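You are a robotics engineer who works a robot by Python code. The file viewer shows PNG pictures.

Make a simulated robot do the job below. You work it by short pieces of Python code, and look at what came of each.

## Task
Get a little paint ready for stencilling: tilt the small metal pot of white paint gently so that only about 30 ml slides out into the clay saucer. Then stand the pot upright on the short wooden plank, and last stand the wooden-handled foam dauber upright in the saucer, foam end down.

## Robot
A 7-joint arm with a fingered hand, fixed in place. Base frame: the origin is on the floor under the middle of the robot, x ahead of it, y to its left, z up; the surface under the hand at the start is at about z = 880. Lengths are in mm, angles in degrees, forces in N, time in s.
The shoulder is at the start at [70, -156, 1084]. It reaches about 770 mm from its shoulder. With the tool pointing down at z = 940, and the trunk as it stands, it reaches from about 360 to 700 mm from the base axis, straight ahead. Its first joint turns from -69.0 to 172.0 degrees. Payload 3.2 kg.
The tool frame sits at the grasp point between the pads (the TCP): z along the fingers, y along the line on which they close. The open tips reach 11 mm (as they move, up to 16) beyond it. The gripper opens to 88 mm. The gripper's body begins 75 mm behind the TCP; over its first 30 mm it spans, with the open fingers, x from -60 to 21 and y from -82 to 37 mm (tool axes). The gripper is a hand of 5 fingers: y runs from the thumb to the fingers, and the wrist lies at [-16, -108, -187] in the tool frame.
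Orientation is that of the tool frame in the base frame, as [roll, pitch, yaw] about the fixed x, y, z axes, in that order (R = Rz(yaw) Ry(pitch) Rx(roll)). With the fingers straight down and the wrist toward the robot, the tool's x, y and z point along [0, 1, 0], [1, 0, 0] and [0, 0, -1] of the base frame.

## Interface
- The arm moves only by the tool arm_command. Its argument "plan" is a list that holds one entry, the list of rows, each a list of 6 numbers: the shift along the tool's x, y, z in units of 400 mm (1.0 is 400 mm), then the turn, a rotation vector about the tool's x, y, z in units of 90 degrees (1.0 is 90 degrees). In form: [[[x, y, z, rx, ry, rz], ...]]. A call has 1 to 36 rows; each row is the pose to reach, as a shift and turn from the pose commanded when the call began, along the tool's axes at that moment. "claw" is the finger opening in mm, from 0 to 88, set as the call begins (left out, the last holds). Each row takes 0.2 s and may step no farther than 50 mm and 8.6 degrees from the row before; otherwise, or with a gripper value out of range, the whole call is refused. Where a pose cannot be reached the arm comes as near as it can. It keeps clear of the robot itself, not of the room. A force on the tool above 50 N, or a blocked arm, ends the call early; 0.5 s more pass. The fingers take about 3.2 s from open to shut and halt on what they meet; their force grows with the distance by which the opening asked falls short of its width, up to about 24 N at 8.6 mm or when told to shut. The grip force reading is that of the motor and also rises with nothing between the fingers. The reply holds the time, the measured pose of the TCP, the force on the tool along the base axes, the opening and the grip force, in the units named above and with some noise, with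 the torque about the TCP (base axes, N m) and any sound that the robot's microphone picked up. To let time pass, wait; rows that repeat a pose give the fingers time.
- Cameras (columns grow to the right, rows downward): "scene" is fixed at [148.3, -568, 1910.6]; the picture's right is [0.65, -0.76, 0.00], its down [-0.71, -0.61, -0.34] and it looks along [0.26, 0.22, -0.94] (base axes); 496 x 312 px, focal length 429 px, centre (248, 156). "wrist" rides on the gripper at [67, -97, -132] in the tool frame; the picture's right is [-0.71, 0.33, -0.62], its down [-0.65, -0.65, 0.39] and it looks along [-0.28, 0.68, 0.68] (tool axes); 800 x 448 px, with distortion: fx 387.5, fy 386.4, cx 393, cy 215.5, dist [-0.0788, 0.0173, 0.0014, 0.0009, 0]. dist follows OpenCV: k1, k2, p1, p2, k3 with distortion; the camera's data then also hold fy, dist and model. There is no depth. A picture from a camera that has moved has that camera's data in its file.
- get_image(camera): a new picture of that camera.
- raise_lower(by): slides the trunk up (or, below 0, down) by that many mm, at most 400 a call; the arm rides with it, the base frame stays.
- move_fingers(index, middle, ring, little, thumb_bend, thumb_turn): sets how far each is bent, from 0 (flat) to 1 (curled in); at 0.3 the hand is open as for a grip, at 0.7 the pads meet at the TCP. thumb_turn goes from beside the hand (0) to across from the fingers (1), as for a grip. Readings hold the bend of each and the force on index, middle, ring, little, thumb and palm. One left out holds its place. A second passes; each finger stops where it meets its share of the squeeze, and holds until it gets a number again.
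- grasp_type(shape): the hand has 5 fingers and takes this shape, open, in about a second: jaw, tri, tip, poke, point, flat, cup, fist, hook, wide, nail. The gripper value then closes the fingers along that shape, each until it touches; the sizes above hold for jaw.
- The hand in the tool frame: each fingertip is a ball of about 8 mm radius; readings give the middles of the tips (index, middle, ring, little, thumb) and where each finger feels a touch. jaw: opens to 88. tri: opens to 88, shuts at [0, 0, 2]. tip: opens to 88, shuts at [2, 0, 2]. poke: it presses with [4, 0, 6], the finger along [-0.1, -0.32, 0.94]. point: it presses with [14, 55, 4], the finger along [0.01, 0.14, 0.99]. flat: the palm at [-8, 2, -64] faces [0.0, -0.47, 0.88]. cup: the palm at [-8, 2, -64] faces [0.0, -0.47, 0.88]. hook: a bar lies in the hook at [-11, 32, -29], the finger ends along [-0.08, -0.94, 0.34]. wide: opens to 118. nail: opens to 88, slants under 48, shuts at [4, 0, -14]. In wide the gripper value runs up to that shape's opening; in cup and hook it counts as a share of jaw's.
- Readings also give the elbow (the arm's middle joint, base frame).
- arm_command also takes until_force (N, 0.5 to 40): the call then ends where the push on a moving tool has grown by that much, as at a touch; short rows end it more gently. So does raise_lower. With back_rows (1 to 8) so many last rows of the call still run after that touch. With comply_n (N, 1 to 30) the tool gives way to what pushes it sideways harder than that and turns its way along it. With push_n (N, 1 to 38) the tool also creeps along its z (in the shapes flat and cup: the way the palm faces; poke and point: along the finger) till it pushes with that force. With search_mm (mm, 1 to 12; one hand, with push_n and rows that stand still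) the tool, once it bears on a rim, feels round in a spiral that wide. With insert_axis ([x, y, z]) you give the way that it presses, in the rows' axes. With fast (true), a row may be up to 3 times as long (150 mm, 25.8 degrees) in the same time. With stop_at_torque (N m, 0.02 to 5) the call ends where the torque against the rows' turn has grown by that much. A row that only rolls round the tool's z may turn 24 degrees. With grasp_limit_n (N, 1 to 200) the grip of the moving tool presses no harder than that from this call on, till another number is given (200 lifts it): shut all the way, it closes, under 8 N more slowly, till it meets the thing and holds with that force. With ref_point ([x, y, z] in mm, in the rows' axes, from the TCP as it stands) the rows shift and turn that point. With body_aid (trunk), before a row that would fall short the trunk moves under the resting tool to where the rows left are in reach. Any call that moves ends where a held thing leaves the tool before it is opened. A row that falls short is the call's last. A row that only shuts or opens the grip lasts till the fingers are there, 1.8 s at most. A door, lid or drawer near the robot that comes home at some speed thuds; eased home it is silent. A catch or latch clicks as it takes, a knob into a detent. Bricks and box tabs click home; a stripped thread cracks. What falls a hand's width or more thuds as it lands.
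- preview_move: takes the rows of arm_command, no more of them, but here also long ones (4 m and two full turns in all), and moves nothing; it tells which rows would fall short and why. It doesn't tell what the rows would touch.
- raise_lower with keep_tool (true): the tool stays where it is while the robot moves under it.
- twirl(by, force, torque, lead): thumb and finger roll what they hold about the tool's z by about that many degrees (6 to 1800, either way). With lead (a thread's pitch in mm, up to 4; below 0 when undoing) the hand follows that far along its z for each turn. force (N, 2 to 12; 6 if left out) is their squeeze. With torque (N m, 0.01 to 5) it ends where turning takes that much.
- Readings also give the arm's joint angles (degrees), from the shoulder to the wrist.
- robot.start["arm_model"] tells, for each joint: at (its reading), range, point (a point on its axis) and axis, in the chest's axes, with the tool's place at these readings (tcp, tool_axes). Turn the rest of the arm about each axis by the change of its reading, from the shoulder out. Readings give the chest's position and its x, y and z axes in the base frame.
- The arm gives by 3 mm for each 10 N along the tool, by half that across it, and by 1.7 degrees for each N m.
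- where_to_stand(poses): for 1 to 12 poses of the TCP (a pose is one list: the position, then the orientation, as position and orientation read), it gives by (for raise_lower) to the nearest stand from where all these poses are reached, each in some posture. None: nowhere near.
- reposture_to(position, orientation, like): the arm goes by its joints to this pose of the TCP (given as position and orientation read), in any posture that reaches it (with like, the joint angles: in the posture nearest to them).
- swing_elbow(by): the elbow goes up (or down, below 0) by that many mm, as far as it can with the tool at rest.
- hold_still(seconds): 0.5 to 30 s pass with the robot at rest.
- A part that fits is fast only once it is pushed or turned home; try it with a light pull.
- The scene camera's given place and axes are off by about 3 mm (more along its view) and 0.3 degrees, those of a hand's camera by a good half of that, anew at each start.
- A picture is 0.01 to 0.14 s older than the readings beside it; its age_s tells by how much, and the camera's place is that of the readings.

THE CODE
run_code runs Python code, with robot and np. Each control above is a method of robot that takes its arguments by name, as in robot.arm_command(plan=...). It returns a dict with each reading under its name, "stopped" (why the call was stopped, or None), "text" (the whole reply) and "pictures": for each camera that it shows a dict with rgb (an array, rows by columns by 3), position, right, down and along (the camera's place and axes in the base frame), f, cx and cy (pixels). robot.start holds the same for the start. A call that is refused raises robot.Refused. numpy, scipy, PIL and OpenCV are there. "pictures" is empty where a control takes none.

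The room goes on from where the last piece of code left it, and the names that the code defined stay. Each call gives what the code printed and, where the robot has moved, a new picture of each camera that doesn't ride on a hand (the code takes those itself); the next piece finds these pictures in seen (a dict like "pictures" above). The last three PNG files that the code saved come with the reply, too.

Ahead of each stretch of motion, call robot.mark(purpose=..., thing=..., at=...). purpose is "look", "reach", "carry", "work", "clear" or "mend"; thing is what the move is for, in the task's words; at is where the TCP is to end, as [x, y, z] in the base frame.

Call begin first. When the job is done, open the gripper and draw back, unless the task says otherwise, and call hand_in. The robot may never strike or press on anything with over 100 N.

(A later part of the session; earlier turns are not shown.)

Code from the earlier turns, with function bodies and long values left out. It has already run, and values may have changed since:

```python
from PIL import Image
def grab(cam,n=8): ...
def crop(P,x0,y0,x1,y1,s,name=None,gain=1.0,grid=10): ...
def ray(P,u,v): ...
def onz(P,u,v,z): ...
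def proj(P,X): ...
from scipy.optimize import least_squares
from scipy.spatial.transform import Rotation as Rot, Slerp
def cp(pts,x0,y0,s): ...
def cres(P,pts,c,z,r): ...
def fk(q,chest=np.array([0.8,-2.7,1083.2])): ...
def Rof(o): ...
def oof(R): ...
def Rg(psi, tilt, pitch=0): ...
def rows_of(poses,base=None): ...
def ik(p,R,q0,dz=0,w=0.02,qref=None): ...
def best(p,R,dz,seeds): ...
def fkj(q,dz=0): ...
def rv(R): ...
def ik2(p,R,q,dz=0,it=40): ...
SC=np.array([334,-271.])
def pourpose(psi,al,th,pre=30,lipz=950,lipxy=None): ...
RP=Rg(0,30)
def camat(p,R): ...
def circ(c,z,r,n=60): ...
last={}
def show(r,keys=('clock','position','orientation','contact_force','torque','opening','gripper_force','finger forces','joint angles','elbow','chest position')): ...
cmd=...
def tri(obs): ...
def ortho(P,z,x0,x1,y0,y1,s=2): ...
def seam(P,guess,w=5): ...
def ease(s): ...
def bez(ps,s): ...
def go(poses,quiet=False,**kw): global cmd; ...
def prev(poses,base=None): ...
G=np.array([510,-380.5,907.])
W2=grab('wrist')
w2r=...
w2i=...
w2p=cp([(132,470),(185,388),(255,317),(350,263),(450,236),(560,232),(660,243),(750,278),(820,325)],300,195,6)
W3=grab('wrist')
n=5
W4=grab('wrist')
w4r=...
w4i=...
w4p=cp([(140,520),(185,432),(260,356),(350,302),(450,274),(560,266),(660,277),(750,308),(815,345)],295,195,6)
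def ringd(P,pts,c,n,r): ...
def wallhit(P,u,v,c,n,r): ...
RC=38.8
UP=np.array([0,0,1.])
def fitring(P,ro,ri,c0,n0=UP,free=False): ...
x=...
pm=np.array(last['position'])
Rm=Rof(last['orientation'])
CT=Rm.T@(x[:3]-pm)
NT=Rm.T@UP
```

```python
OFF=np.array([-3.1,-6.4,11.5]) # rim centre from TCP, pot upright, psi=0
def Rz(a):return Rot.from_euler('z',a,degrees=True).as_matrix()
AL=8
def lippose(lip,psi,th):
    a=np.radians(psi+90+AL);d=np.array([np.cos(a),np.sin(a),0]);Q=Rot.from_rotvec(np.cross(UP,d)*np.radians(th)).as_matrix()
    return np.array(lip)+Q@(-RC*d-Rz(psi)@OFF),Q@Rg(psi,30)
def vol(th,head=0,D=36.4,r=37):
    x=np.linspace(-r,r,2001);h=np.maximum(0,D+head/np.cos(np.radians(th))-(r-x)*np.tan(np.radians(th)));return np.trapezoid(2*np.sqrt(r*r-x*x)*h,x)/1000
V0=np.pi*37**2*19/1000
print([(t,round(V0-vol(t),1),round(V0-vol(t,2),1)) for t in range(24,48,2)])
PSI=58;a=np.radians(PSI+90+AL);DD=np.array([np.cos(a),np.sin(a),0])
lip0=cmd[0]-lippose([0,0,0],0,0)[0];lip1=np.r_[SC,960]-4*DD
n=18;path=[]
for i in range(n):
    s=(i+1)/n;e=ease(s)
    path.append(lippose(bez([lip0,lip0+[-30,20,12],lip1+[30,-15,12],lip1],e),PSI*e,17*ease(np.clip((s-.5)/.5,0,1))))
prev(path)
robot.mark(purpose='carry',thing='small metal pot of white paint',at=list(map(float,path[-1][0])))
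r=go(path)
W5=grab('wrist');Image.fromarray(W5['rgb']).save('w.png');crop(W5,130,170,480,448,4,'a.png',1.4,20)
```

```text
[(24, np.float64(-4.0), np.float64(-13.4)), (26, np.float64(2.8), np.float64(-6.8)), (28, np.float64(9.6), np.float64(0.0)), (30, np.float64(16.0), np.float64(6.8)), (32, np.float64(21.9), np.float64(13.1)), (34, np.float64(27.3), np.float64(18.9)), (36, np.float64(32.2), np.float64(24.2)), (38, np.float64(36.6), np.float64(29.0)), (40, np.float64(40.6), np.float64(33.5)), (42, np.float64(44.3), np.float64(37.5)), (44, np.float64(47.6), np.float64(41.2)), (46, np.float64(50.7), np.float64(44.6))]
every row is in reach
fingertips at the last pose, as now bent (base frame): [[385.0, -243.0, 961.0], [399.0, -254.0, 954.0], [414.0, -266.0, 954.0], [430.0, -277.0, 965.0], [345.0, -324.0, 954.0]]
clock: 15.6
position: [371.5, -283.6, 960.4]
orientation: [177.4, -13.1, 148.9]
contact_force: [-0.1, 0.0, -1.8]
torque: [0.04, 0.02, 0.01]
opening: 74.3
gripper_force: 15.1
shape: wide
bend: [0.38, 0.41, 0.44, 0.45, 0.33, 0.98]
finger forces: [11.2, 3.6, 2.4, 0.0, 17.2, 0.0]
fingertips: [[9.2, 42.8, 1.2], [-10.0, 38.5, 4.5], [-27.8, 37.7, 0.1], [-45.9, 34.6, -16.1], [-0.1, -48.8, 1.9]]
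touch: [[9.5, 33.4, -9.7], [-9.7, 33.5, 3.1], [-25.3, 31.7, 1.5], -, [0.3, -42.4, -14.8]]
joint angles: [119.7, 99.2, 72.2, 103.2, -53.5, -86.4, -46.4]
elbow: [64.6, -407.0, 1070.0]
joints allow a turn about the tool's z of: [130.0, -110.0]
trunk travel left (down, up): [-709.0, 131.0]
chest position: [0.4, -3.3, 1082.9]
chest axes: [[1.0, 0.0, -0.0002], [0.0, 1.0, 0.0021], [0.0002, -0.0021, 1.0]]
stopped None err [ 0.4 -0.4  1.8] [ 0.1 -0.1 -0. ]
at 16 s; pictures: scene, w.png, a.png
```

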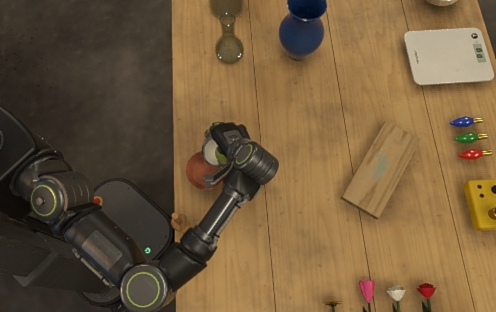

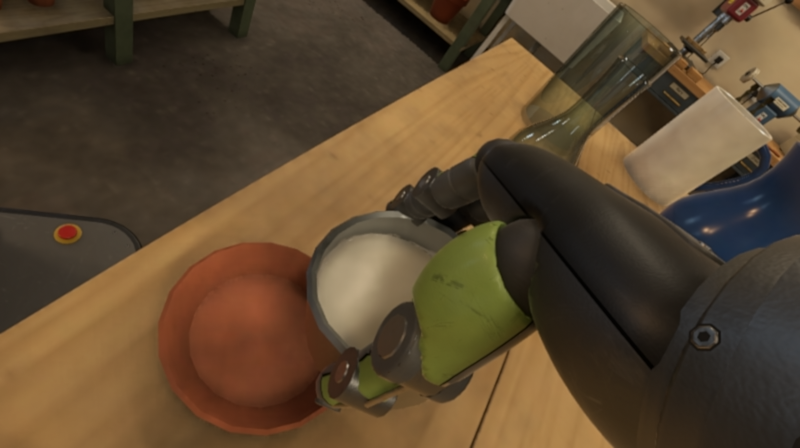

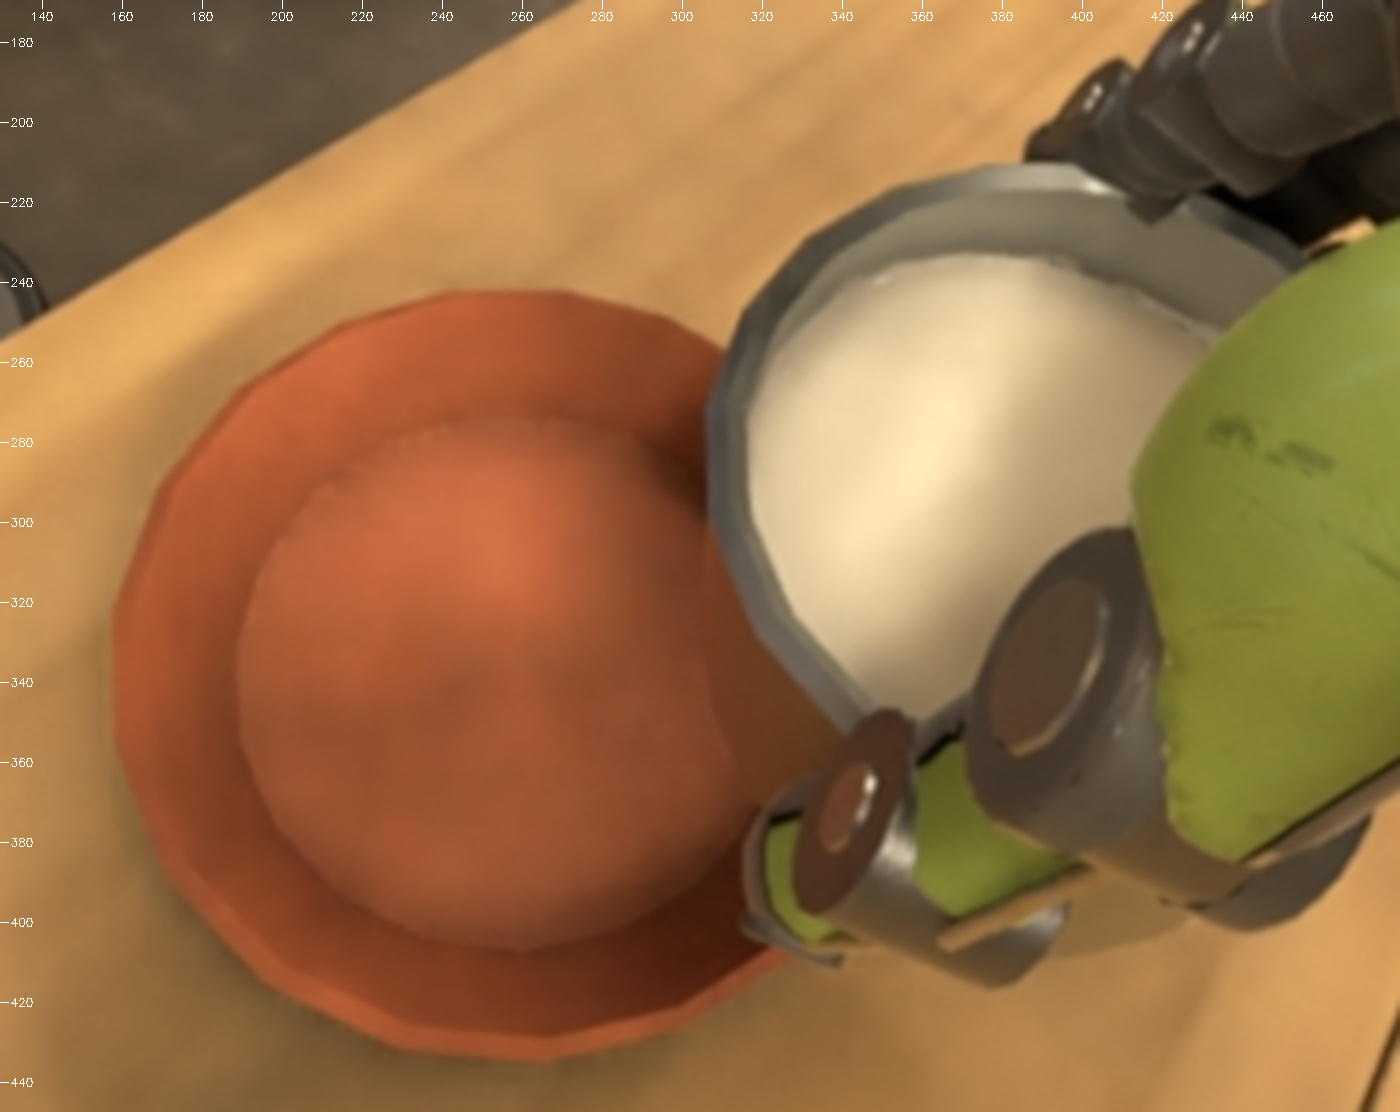

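```python
w5s=cp([(450,290),(565,290),(668,317),(338,325),(238,390),(160,490),(114,615),(114,748),(168,880),(268,988),(400,1050),(548,1061),(690,1024)],130,170,4)
w5f=cp([(500,416),(600,425),(400,432),(310,485),(255,570),(236,680),(265,810),(330,885),(420,935),(520,950),(620,925),(700,875)],130,170,4)
for z in(895,899,903):print(z,least_squares(lambda p:cres(W5,w5s,p[:2],z,p[2]),[335,-268,50]).x.round(1))
for z in(882,885,888):print('floor',z,least_squares(lambda p:cres(W5,w5f,p[:2],z,p[2]),[335,-268,50]).x.round(1))
def potin(P):
    # pot pose carried with the camera from W4
    A=np.c_[W4['right'],W4['down'],W4['along']];B=np.c_[P['right'],P['down'],P['along']];M=B@np.linalg.inv(A)
    return P['position']+M@(np.array([499.19,-380.98,962.52])-W4['position']),M@UP
c,nn=potin(W5);print(c,nn)
w5p=cp([(765,370),(800,320),(870,275),(960,254),(1050,258),(1130,290),(1205,335)],130,170,4)
X=np.array([wallhit(W5,u,v,c,nn,37) for u,v in w5p]);print(np.c_[(X-c)@DD,X[:,2]-c[2],(X-c)@nn].round(1))
```

```text
895 [ 334.2 -280.1   52.8]
899 [ 333.3 -281.5   51.8]
903 [ 332.4 -282.9   50.7]
floor 882 [ 333.6 -279.7   38.1]
floor 885 [ 333.  -280.7   37.6]
floor 888 [ 332.4 -281.7   37.1]
[ 373.1792106  -288.86486353  973.02853842] [-0.26739266  0.11895253  0.95625249]
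[[ 33.6 -16.4  -5.8]
 [ 32.1 -16.5  -6.3]
 [ 26.2 -17.3  -8.9]
 [ 16.6 -17.1 -11.5]
 [  5.5 -15.8 -13.5]
 [ -6.2 -15.7 -16.9]
 [-17.4 -14.6 -19.1]]
at 16 s; pictures: none, as the robot has not moved
```

```python
SC=np.array([333.3,-281.]);lip2=np.r_[SC,943]-3*DD
n=20;path=[]
for i in range(n):
    s=(i+1)/n
    path.append(lippose(lip1+(lip2-lip1)*np.array([ease(min(1,2.2*s))]*2+[ease(s)]),PSI,17+18*np.sin(s*np.pi/2)))
robot.mark(purpose='work',thing='pour white paint from the metal pot into the clay saucer',at=list(map(float,path[-1][0])))
r=go(path)
W6=grab('wrist',2);crop(W6,130,170,480,448,4,'a.png',1.4,20)
```

```text
clock: 20.3
position: [369.3, -293.1, 953.8]
orientation: [175.2, 4.8, 148.8]
contact_force: [0.0, 0.2, -2.4]
torque: [0.01, -0.03, 0.03]
opening: 74.2
gripper_force: 15.3
shape: wide
bend: [0.38, 0.41, 0.44, 0.45, 0.33, 0.98]
finger forces: [11.3, 3.4, 2.3, 0.1, 17.4, 0.0]
fingertips: [[9.2, 42.8, 1.2], [-10.0, 38.5, 4.5], [-27.8, 37.7, 0.1], [-45.9, 34.6, -16.1], [-0.1, -48.8, 1.9]]
touch: [[8.8, 33.1, -9.7], [-9.9, 34.6, 2.7], [-25.0, 31.8, 1.5], -, [0.3, -41.7, -14.9]]
joint angles: [117.9, 111.7, 77.5, 116.7, -62.5, -77.4, -53.8]
elbow: [14.4, -398.0, 1047.3]
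joints allow a turn about the tool's z of: [60.0, -140.0]
trunk travel left (down, up): [-709.0, 131.0]
chest position: [0.3, -3.2, 1082.7]
chest axes: [[1.0, 0.0, -0.0001], [0.0, 1.0, 0.002], [0.0001, -0.002, 1.0]]
stopped None err [ 1.  -0.9  1.4] [ 0.1 -0.2 -0.2]
at 21 s; pictures: scene, a.png
```

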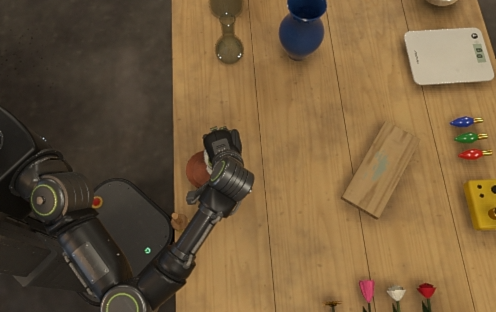

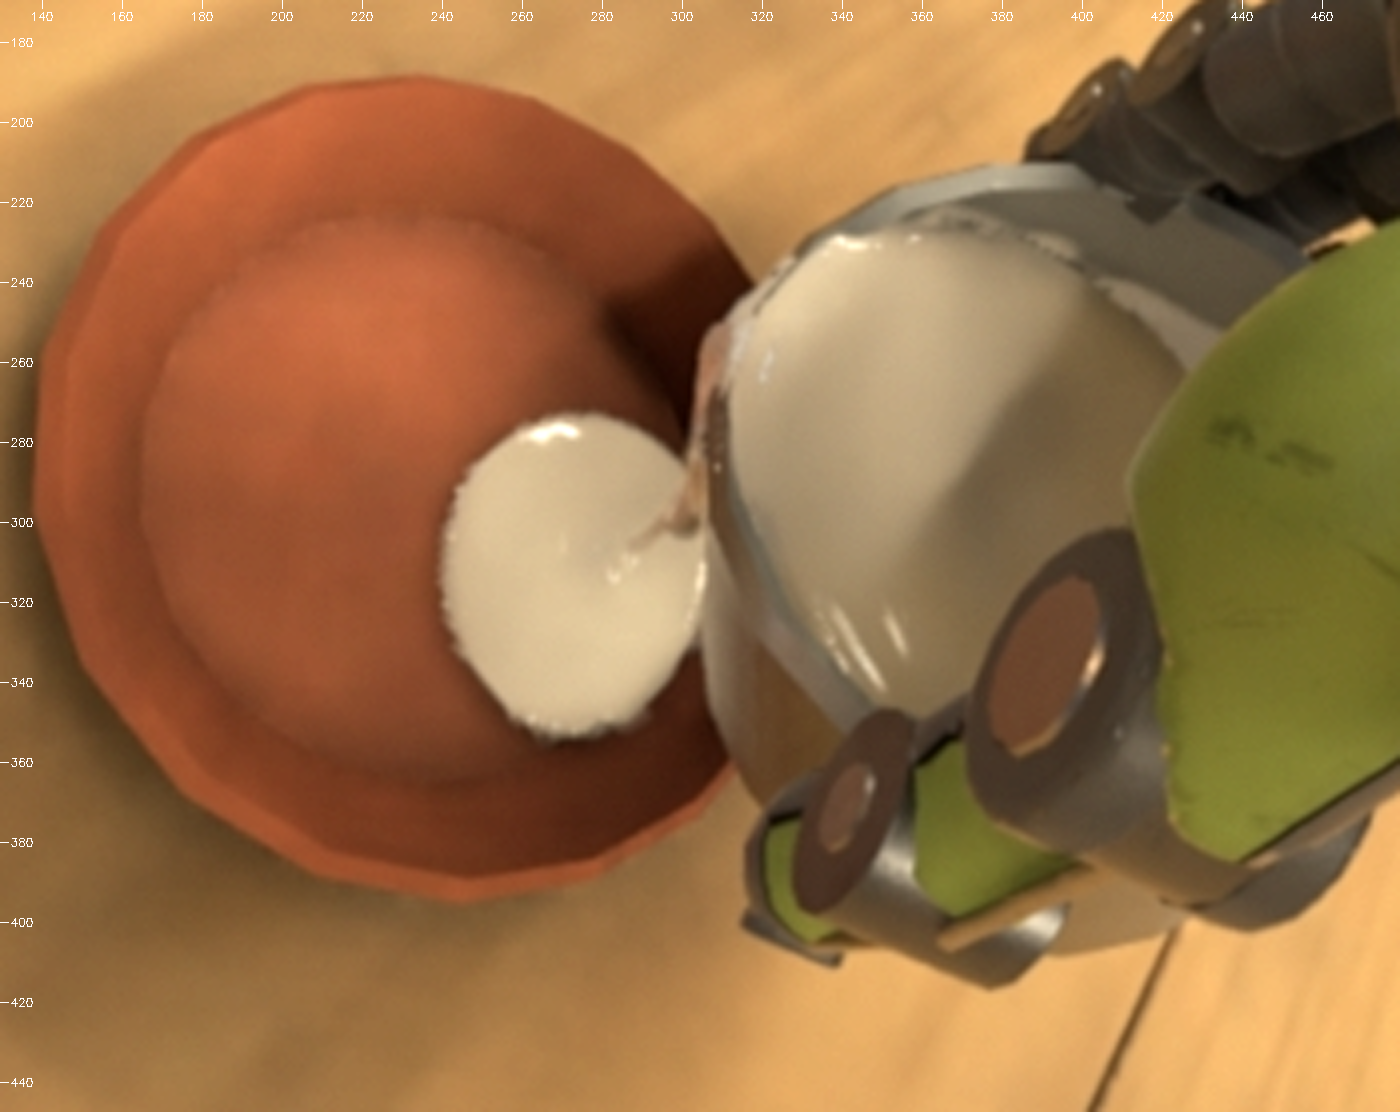

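```python
lip3=np.r_[SC,941]+12*DD
n=12;path=[lippose(lip2+(lip3-lip2)*ease((i+1)/n),PSI,35+1*ease((i+1)/n)) for i in range(n)]
robot.mark(purpose='work',thing='pour white paint from the metal pot into the clay saucer',at=list(map(float,path[-1][0])))
r=go(path,quiet=True);print(r['clock'])
W7=grab('wrist',2);crop(W7,130,170,480,448,4,'a.png',1.4,20)
```

```text
stopped None err [1.5 0.3 1.1] [-0.1  0.1 -0.3]
23.3
at 24 s; pictures: scene, a.png
```

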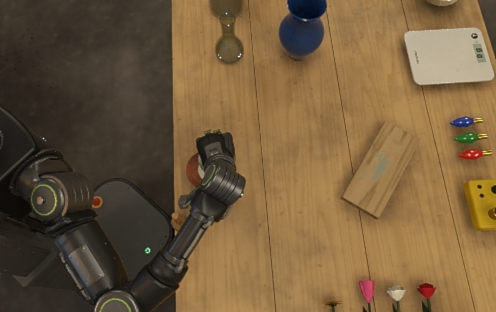

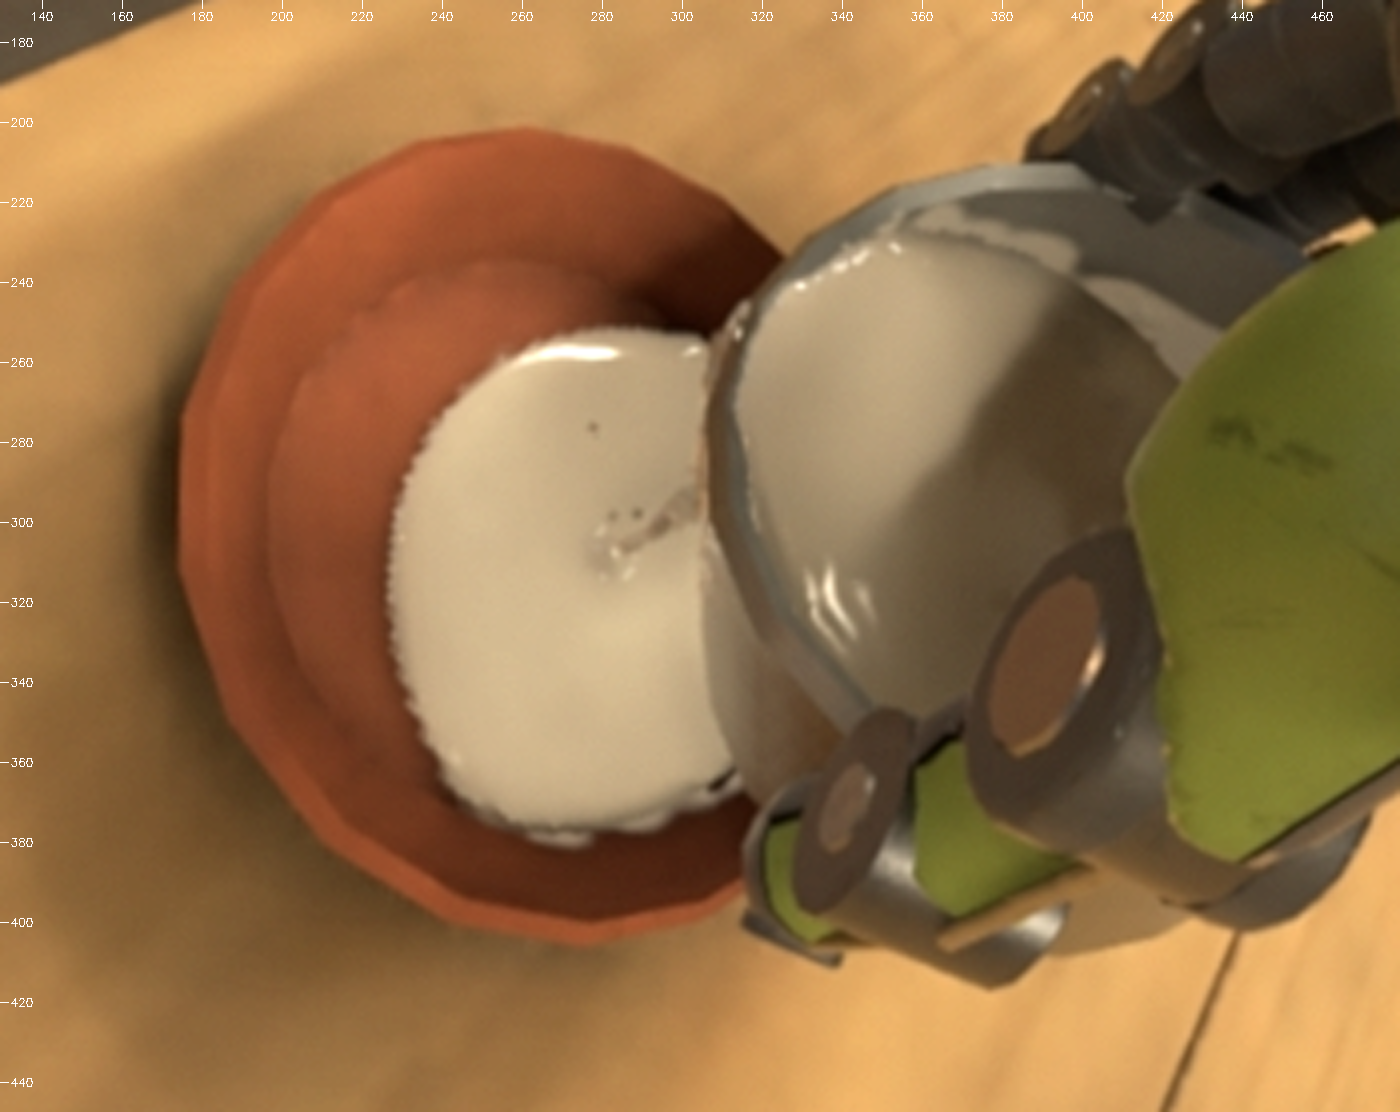

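```python
def potvol(P,pts,D=36.4):
    c,n=potin(P);X=np.array([wallhit(P,u,v,c,n,37) for u,v in pts]);e=DD-(DD@n)*n;e/=np.linalg.norm(e)
    xs=(X-c)@e;hs=(X-c)@n;k=np.polyfit(xs,hs,1);x=np.linspace(-37,37,801);w=2*np.sqrt(37**2-x*x)
    th=np.arccos(n[2]);V=np.trapezoid(w*np.maximum(0,D+np.polyval(k,x)),x)/1000
    h0=np.mean(hs-xs*np.tan(th));V2=np.trapezoid(w*np.maximum(0,D+h0+x*np.tan(th)),x)/1000
    v0=np.pi*37**2*(D-17.4)/1000
    print('tilt',np.degrees(th).round(1),'surf',np.degrees(np.arctan(k[0])).round(1),'h0',k[1].round(1),'gone',round(v0-V,1),round(v0-V2,1),xs.round(),hs.round(1))
potvol(W5,w5p)
potvol(W6,cp([(950,229),(1030,245),(1090,275),(1150,325),(1188,370)],130,170,4))
potvol(W7,cp([(930,236),(1000,250),(1070,282),(1130,325),(1178,380)],130,170,4))
W8=grab('wrist',2);crop(W8,130,170,480,448,4,'a.png',1.4,20);crop(W8,300,200,450,300,8,'b.png',1.8,10)
```

```text
tilt 17.0 surf 14.9 h0 -16.2 gone -5.0 -2.0 [ 37.  35.  30.  21.  10.  -1. -12.] [ -5.8  -6.3  -8.9 -11.5 -13.5 -16.9 -19.1]
tilt 35.3 surf 31.5 h0 -19.1 gone 6.7 7.1 [ 23.  13.   4.  -5. -12.] [ -5.9 -11.  -15.8 -22.2 -27.2]
tilt 36.1 surf 33.3 h0 -22.2 gone 18.1 18.4 [ 25.  16.   6.  -3. -11.] [ -6.2 -11.8 -17.9 -23.7 -30.2]
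at 27 s; pictures: a.png, b.png
```

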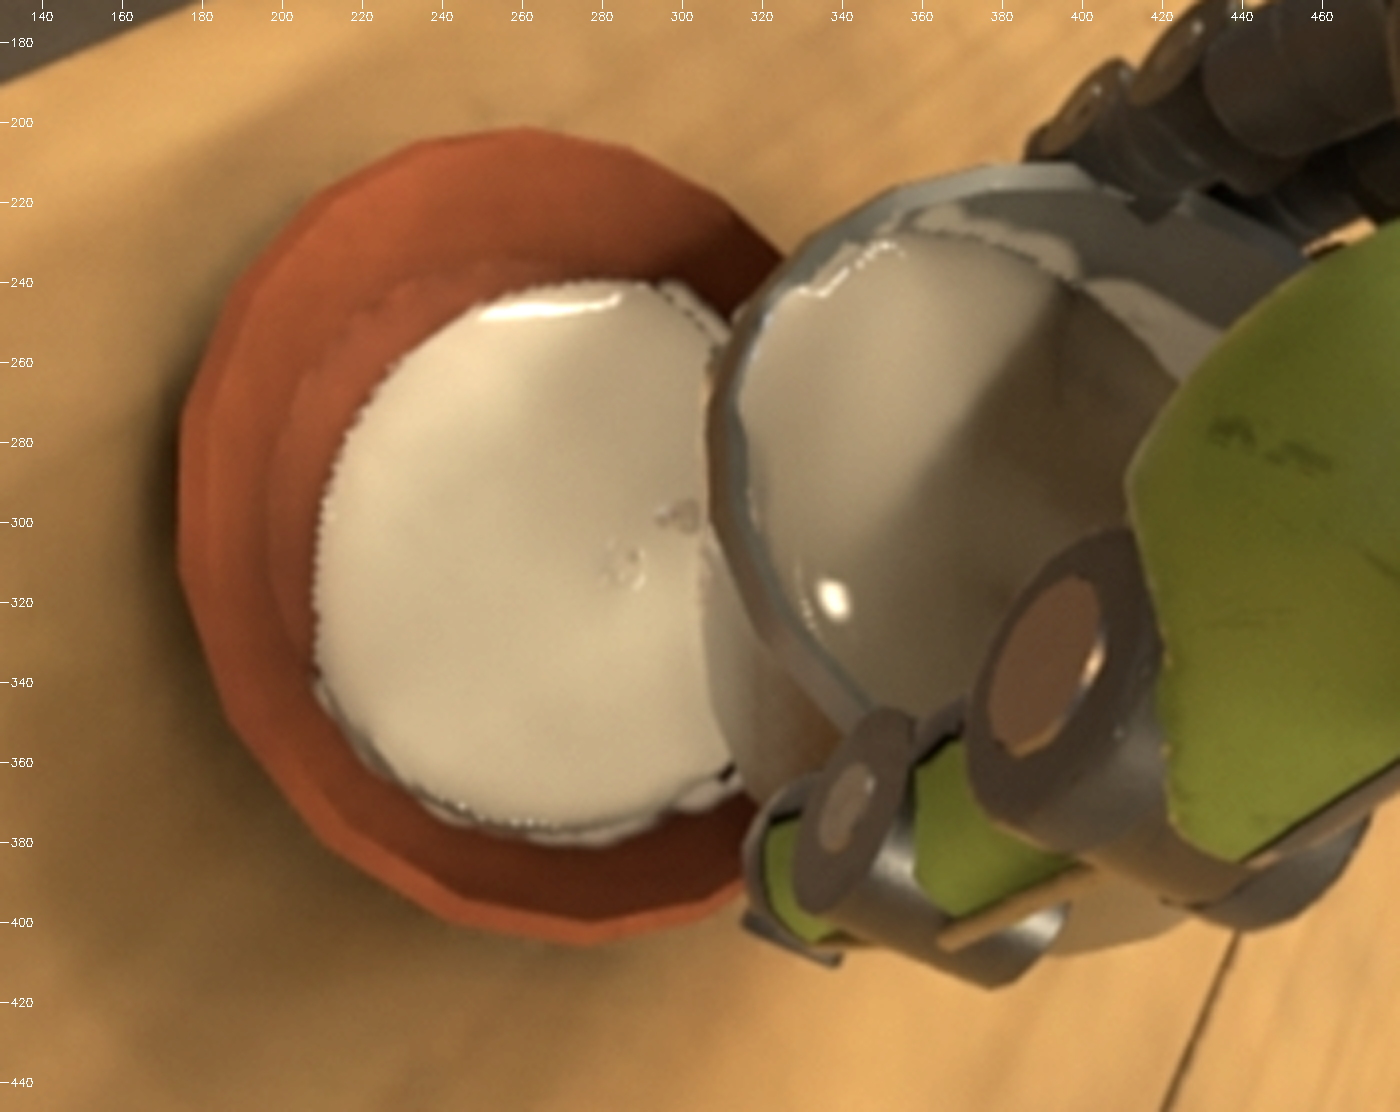

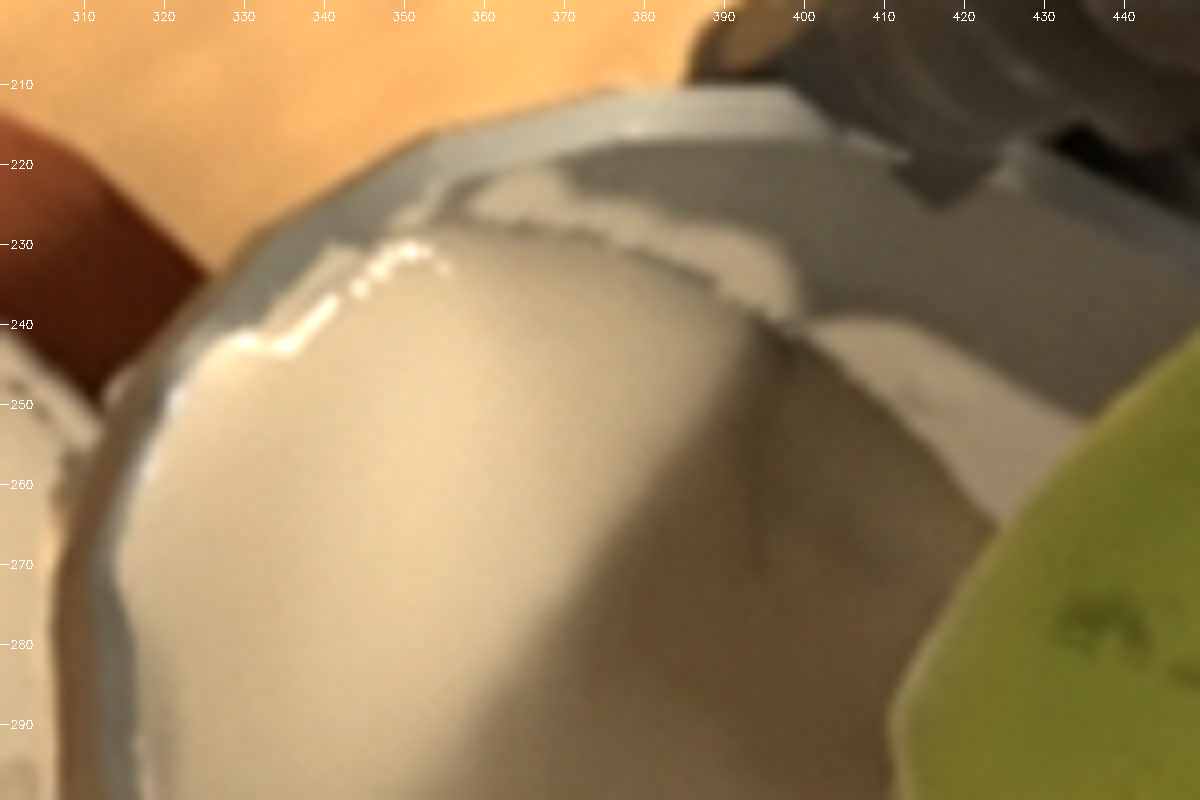

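```python
w6s=cp([(422,73),(308,87),(196,135),(102,228),(44,358),(33,512),(82,665),(182,795),(315,880),(462,903),(600,882),(700,818),(535,99),(633,150),(710,218)],130,170,4)
w6f=cp([(400,214),(300,232),(205,300),(150,420),(143,520),(190,650),(290,750),(420,785),(520,235),(590,300)],130,170,4)
w7s=cp([(527,127),(420,143),(318,193),(232,285),(180,418),(178,570),(228,722),(322,845),(448,925),(585,947),(712,922),(632,148),(725,197)],130,170,4)
def f(p):return np.r_[cres(W5,w5s,p[:2],p[2],p[3]),cres(W6,w6s,p[:2],p[2],p[3]),cres(W7,w7s,p[:2],p[2],p[3]),cres(W5,w5f,p[:2],p[4],p[5]),cres(W6,w6f,p[:2],p[4],p[5])]
r=least_squares(f,[333,-281,899,52,885,37]);print(r.x.round(1),np.std(r.fun))
for P,s_,f_ in((W5,w5s,w5f),(W6,w6s,w6f)):
    r=least_squares(lambda p:np.r_[cres(P,s_,p[:2],p[2],p[3]),cres(P,f_,p[:2],885,p[4])],[333,-281,899,52,37]);print(r.x.round(1),np.std(r.fun))
def cone(P,pts,c,zr=900,zf=885,rf=37.6,rr=49.5):
    o=[]
    for u,v in pts:
        zs=np.linspace(zf-3,zr,300);e=[abs(np.linalg.norm(onz(P,u,v,z)[:2]-c)-(rf+(rr-rf)*(z-zf)/(zr-zf))) for z in zs];o.append(zs[np.argmin(e)]-zf)
    return np.round(o,1)
c8=least_squares(lambda p:cres(W8,w7s,p[:2],900,p[2]),[335,-268,50]).x;print(c8)
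print(cone(W8,cp([(345,735),(400,785),(470,818),(560,832),(640,818),(690,290)],130,170,4),c8[:2]))
print('floor edge check',cone(W8,cp([(270,520),(300,380),(400,285),(500,260)],130,170,4),c8[:2]))
```

```text
[ 333.6 -280.5  895.7   52.4  883.1   37.7] 0.48785569584495414
[ 333.3 -280.8  897.2   52.    37.7] 0.34533276415803843
[ 332.6 -281.6  898.4   51.4   37.1] 0.40213259710704546
[ 330.68706351 -282.24805297   51.0638239 ]
[-3.  -2.8 -1.9 -0.4  0.9  4.9]
floor edge check [-3.  -1.4 -0.4  0.1]
at 27 s; pictures: none, as the robot has not moved
```

```python
lip4=np.r_[SC,939]+16*DD
n=20;path=[lippose(lip3+(lip4-lip3)*ease(min(1,(i+1)/10)),PSI,36+4*np.sin((i+1)/n*np.pi/2)) for i in range(n)]
print('cam',path[-1][0]+path[-1][1]@[67,-97,-132])
robot.mark(purpose='work',thing='pour white paint from the metal pot into the clay saucer',at=list(map(float,path[-1][0])))
r=go(path,quiet=True);print(r['clock'])
W9=grab('wrist',2);crop(W9,130,170,480,448,4,'a.png',1.4,20)
```

```text
cam [ 219.82645643 -332.50449969 1060.96696617]
stopped None err [-0.1 -0.7  0.8] [ 0.2  0.1 -0.3]
30.7
at 31 s; pictures: scene, a.png
```

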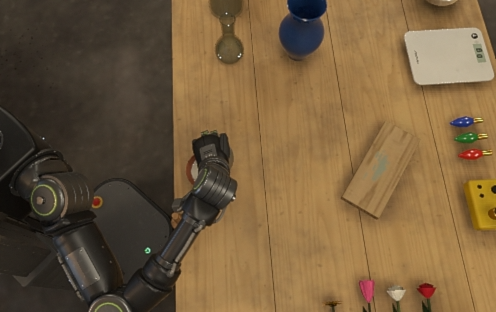

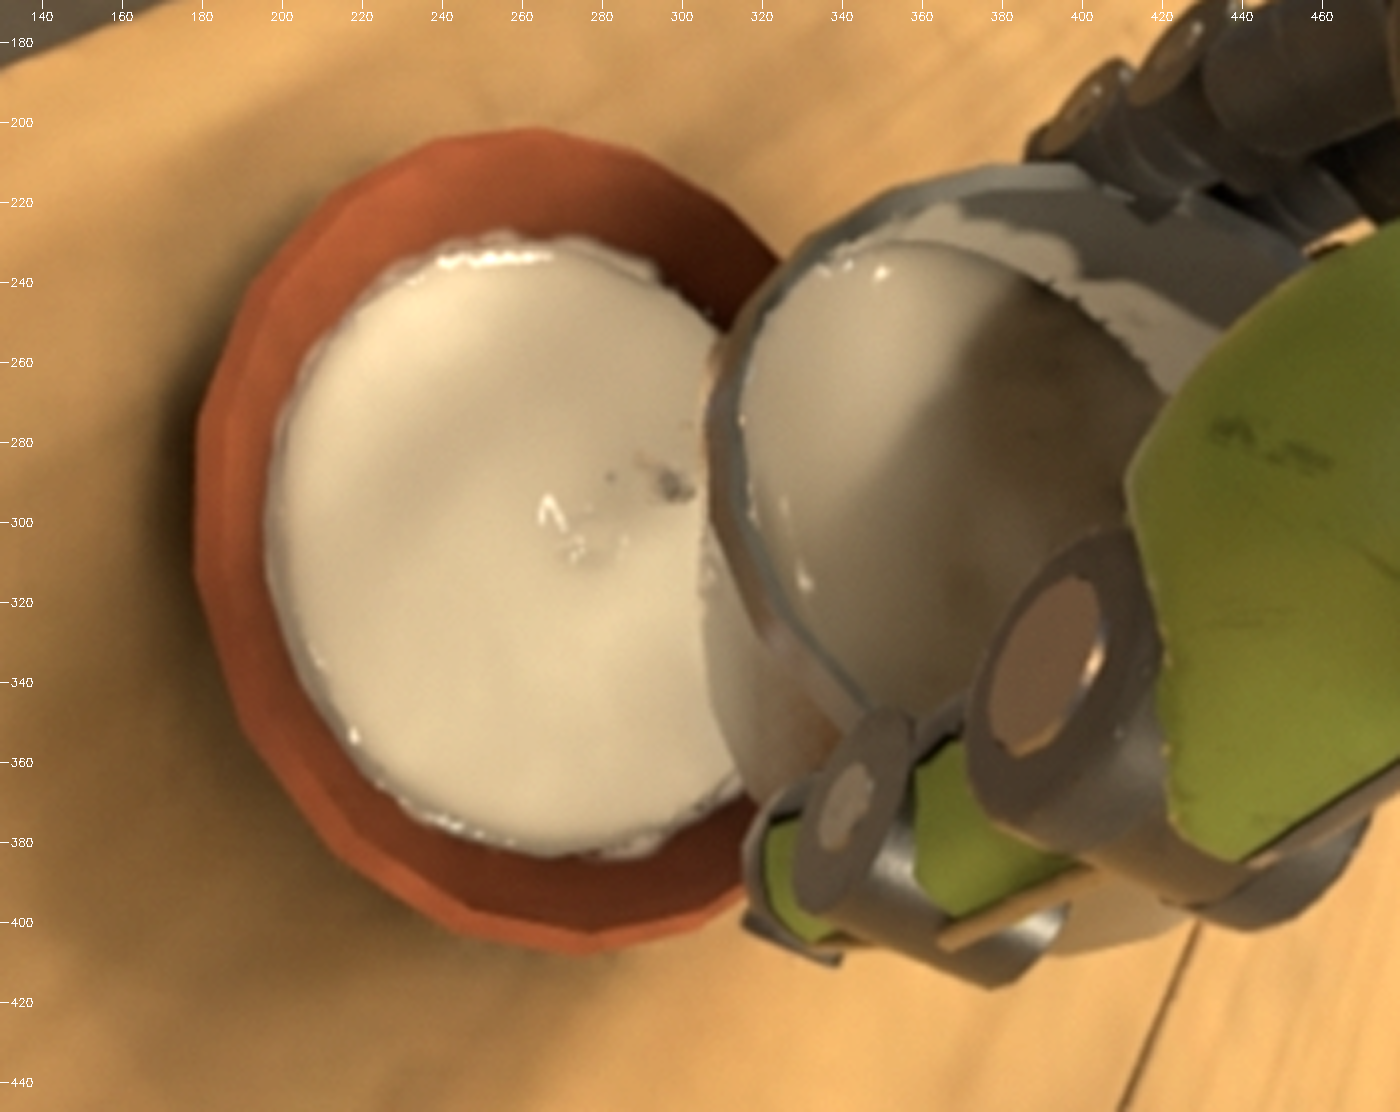

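```python
potvol(W9,cp([(915,241),(980,257),(1050,290),(1115,338),(1168,398)],130,170,4))
W10=grab('wrist',2);crop(W10,130,170,480,448,4,'a.png',1.4,20)
w9s=cp([(538,127),(432,143),(332,194),(250,288),(198,422),(194,575),(243,725),(332,850),(452,933),(585,955),(708,928),(640,153),(728,203)],130,170,4)
w9p=cp([(500,243),(400,275),(320,355),(278,460),(278,580),(330,700),(420,805),(540,848),(650,838),(720,795),(600,250),(680,293)],130,170,4)
r=least_squares(lambda p:np.r_[cres(W9,w9s,p[:2],898,p[2]),cres(W9,w9p,p[:2],p[3],p[4])],[333,-281,52,890,40]);print(r.x.round(1),np.std(r.fun))
r=least_squares(lambda p:np.r_[cres(W6,w6s,p[:2],898,p[2]),cres(W6,w6f,p[:2],p[3],p[4])],[333,-281,52,890,40]);print(r.x.round(1),np.std(r.fun))
```

```text
tilt 40.1 surf 37.1 h0 -26.3 gone 29.4 29.0 [ 26.  18.   9.  -2. -11.] [ -6.2 -12.8 -20.  -27.3 -34.8]
[ 332.  -281.2   51.7  890.2   39.4] 0.38874327885867316
[ 332.8 -281.4   51.5  884.6   37.2] 0.4030733877741831
at 34 s; pictures: a.png
```

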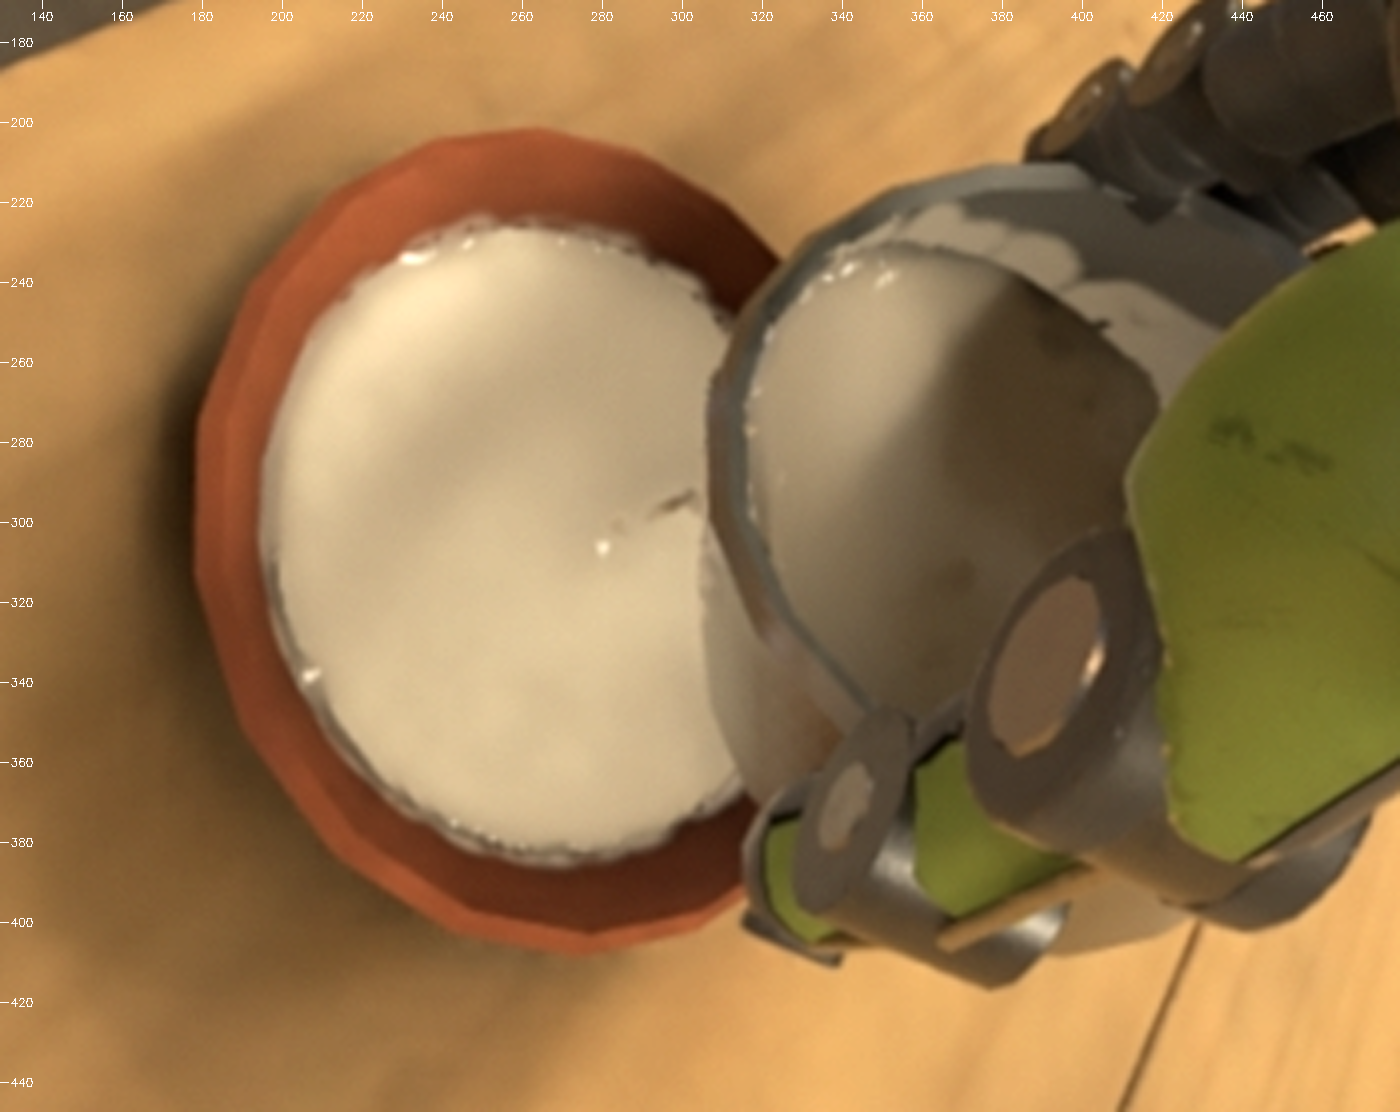

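```python
lip5=np.r_[SC,955]-2*DD
n=14;path=[lippose(lip4+(lip5-lip4)*ease((i+1)/n),PSI,40*(1-ease((i+1)/n))) for i in range(n)]
robot.mark(purpose='work',thing='end the pour of white paint over the clay saucer',at=list(map(float,path[-1][0])))
r=go(path)
W11=grab('wrist',2);crop(W11,130,170,480,448,4,'a.png',1.4,20)
```

```text
clock: 37.1
position: [367.7, -291.5, 944.7]
orientation: [179.8, -30.1, 148.0]
contact_force: [-0.5, -0.3, -2.3]
torque: [-0.02, -0.01, 0.04]
opening: 74.0
gripper_force: 15.3
shape: wide
bend: [0.39, 0.41, 0.44, 0.45, 0.33, 0.98]
finger forces: [11.6, 3.6, 2.7, 0.1, 17.2, 0.0]
fingertips: [[8.1, 42.7, 0.1], [-10.0, 38.5, 4.5], [-27.8, 37.7, 0.1], [-45.9, 34.6, -16.1], [-0.1, -48.5, 2.1]]
touch: [[7.9, 32.6, -9.6], [-9.5, 34.0, 3.1], [-24.5, 32.0, 1.9], -, [0.5, -41.9, -14.3]]
joint angles: [112.5, 89.8, 69.9, 88.7, -43.6, -93.6, -46.2]
elbow: [100.9, -404.5, 1085.3]
joints allow a turn about the tool's z of: [120.0, -40.0]
trunk travel left (down, up): [-709.0, 131.0]
chest position: [0.8, -3.3, 1082.7]
chest axes: [[1.0, 0.0, -0.0005], [0.0, 1.0, 0.0021], [0.0005, -0.0021, 1.0]]
stopped None err [0.9 0.1 1.2] [ 0.2 -0.  -0.1]
at 37 s; pictures: scene, a.png
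```

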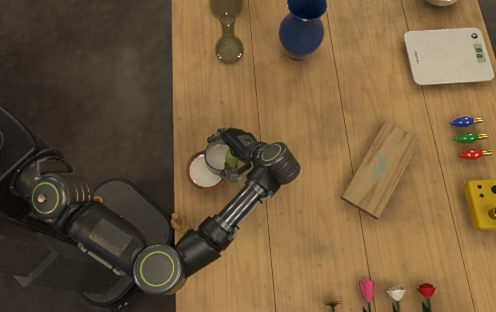

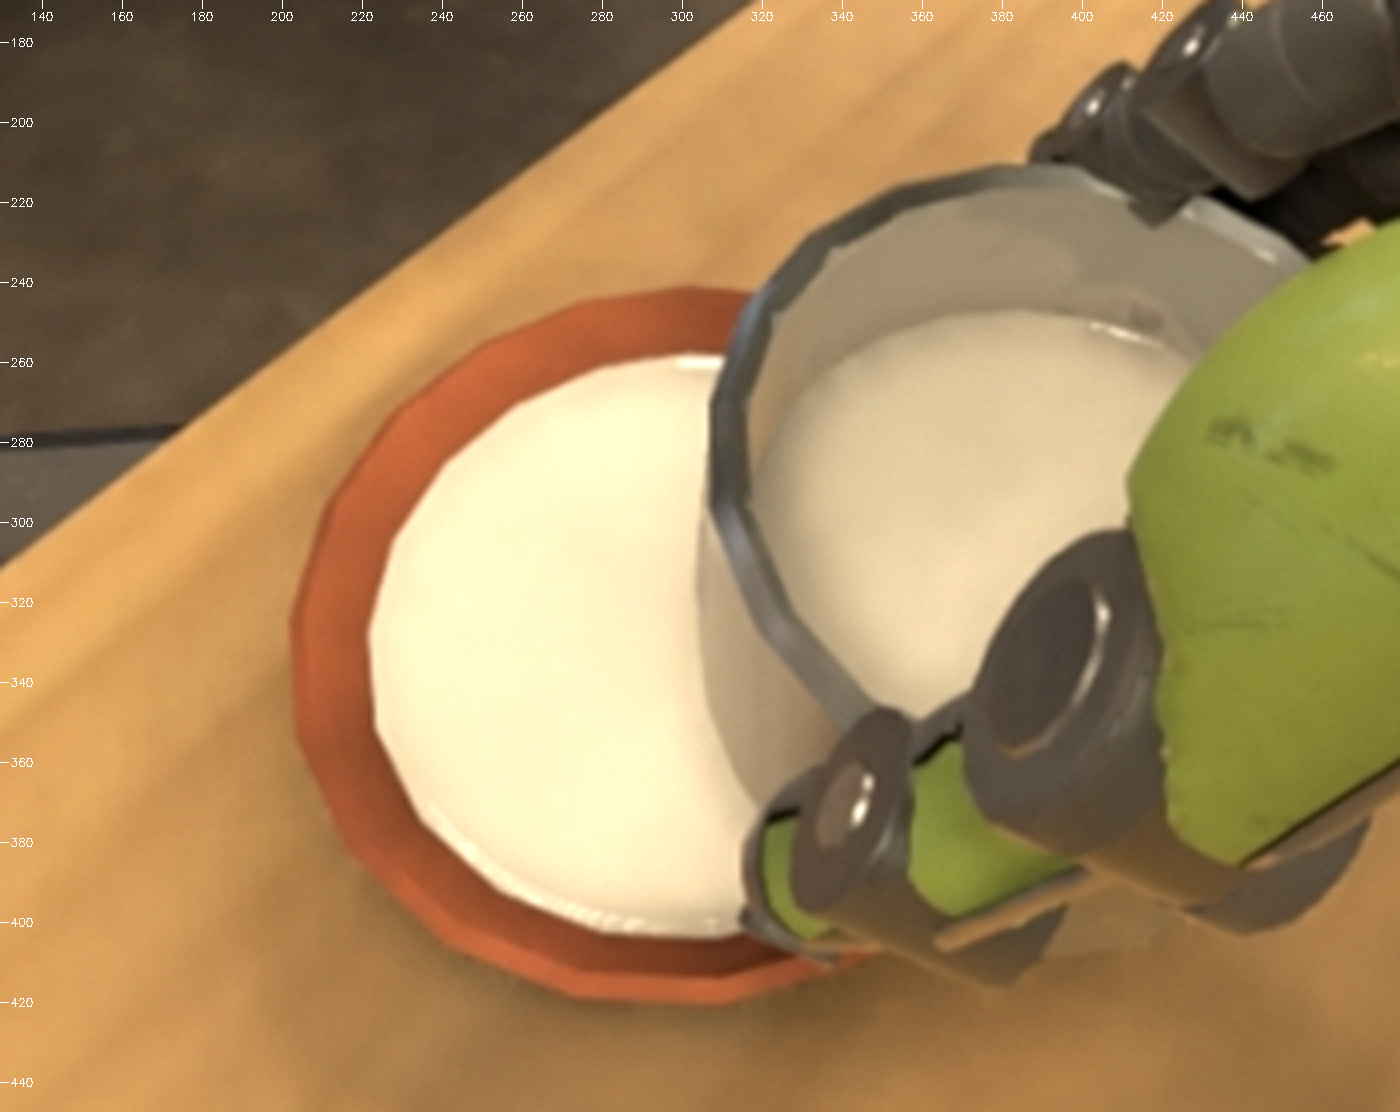

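```python
W12=grab('wrist',8);crop(W12,295,195,475,390,6,'a.png',1.6);crop(W12,195,230,365,430,6,'b.png',1.1)
w11s=cp([(690,286),(585,302),(485,343),(395,412),(325,510),(290,625),(296,750),(350,865),(448,950),(577,1000),(720,1003)],130,170,4)
w11p=cp([(690,352),(600,366),(518,404),(445,462),(392,542),(368,635),(376,735),(420,823),(500,890),(608,933),(720,938)],130,170,4)
r=least_squares(lambda p:np.r_[cres(W11,w11s,p[:2],898,p[2]),cres(W11,w11p,p[:2],p[3],p[4])],[333,-281,52,890,40]);print(r.x.round(1),np.std(r.fun))
potvol(W11,cp([(765,460),(800,395),(860,345),(930,319),(1010,310),(1090,318),(1160,340)],130,170,4))
```

```text
[ 331.4 -280.4   52.   893.2   43.1] 0.1843263920172772
code22:5: RuntimeWarning: invalid value encountered in arccos
  th=np.arccos(n[2]);V=np.trapezoid(w*np.maximum(0,D+np.polyval(k,x)),x)/1000
tilt nan surf -1.5 h0 -24.2 gone 29.2 nan [37. 35. 30. 23. 13.  3. -7.] [-28.2 -23.8 -23.3 -24.1 -24.6 -24.5 -24.3]
at 39 s; pictures: a.png, b.png
```

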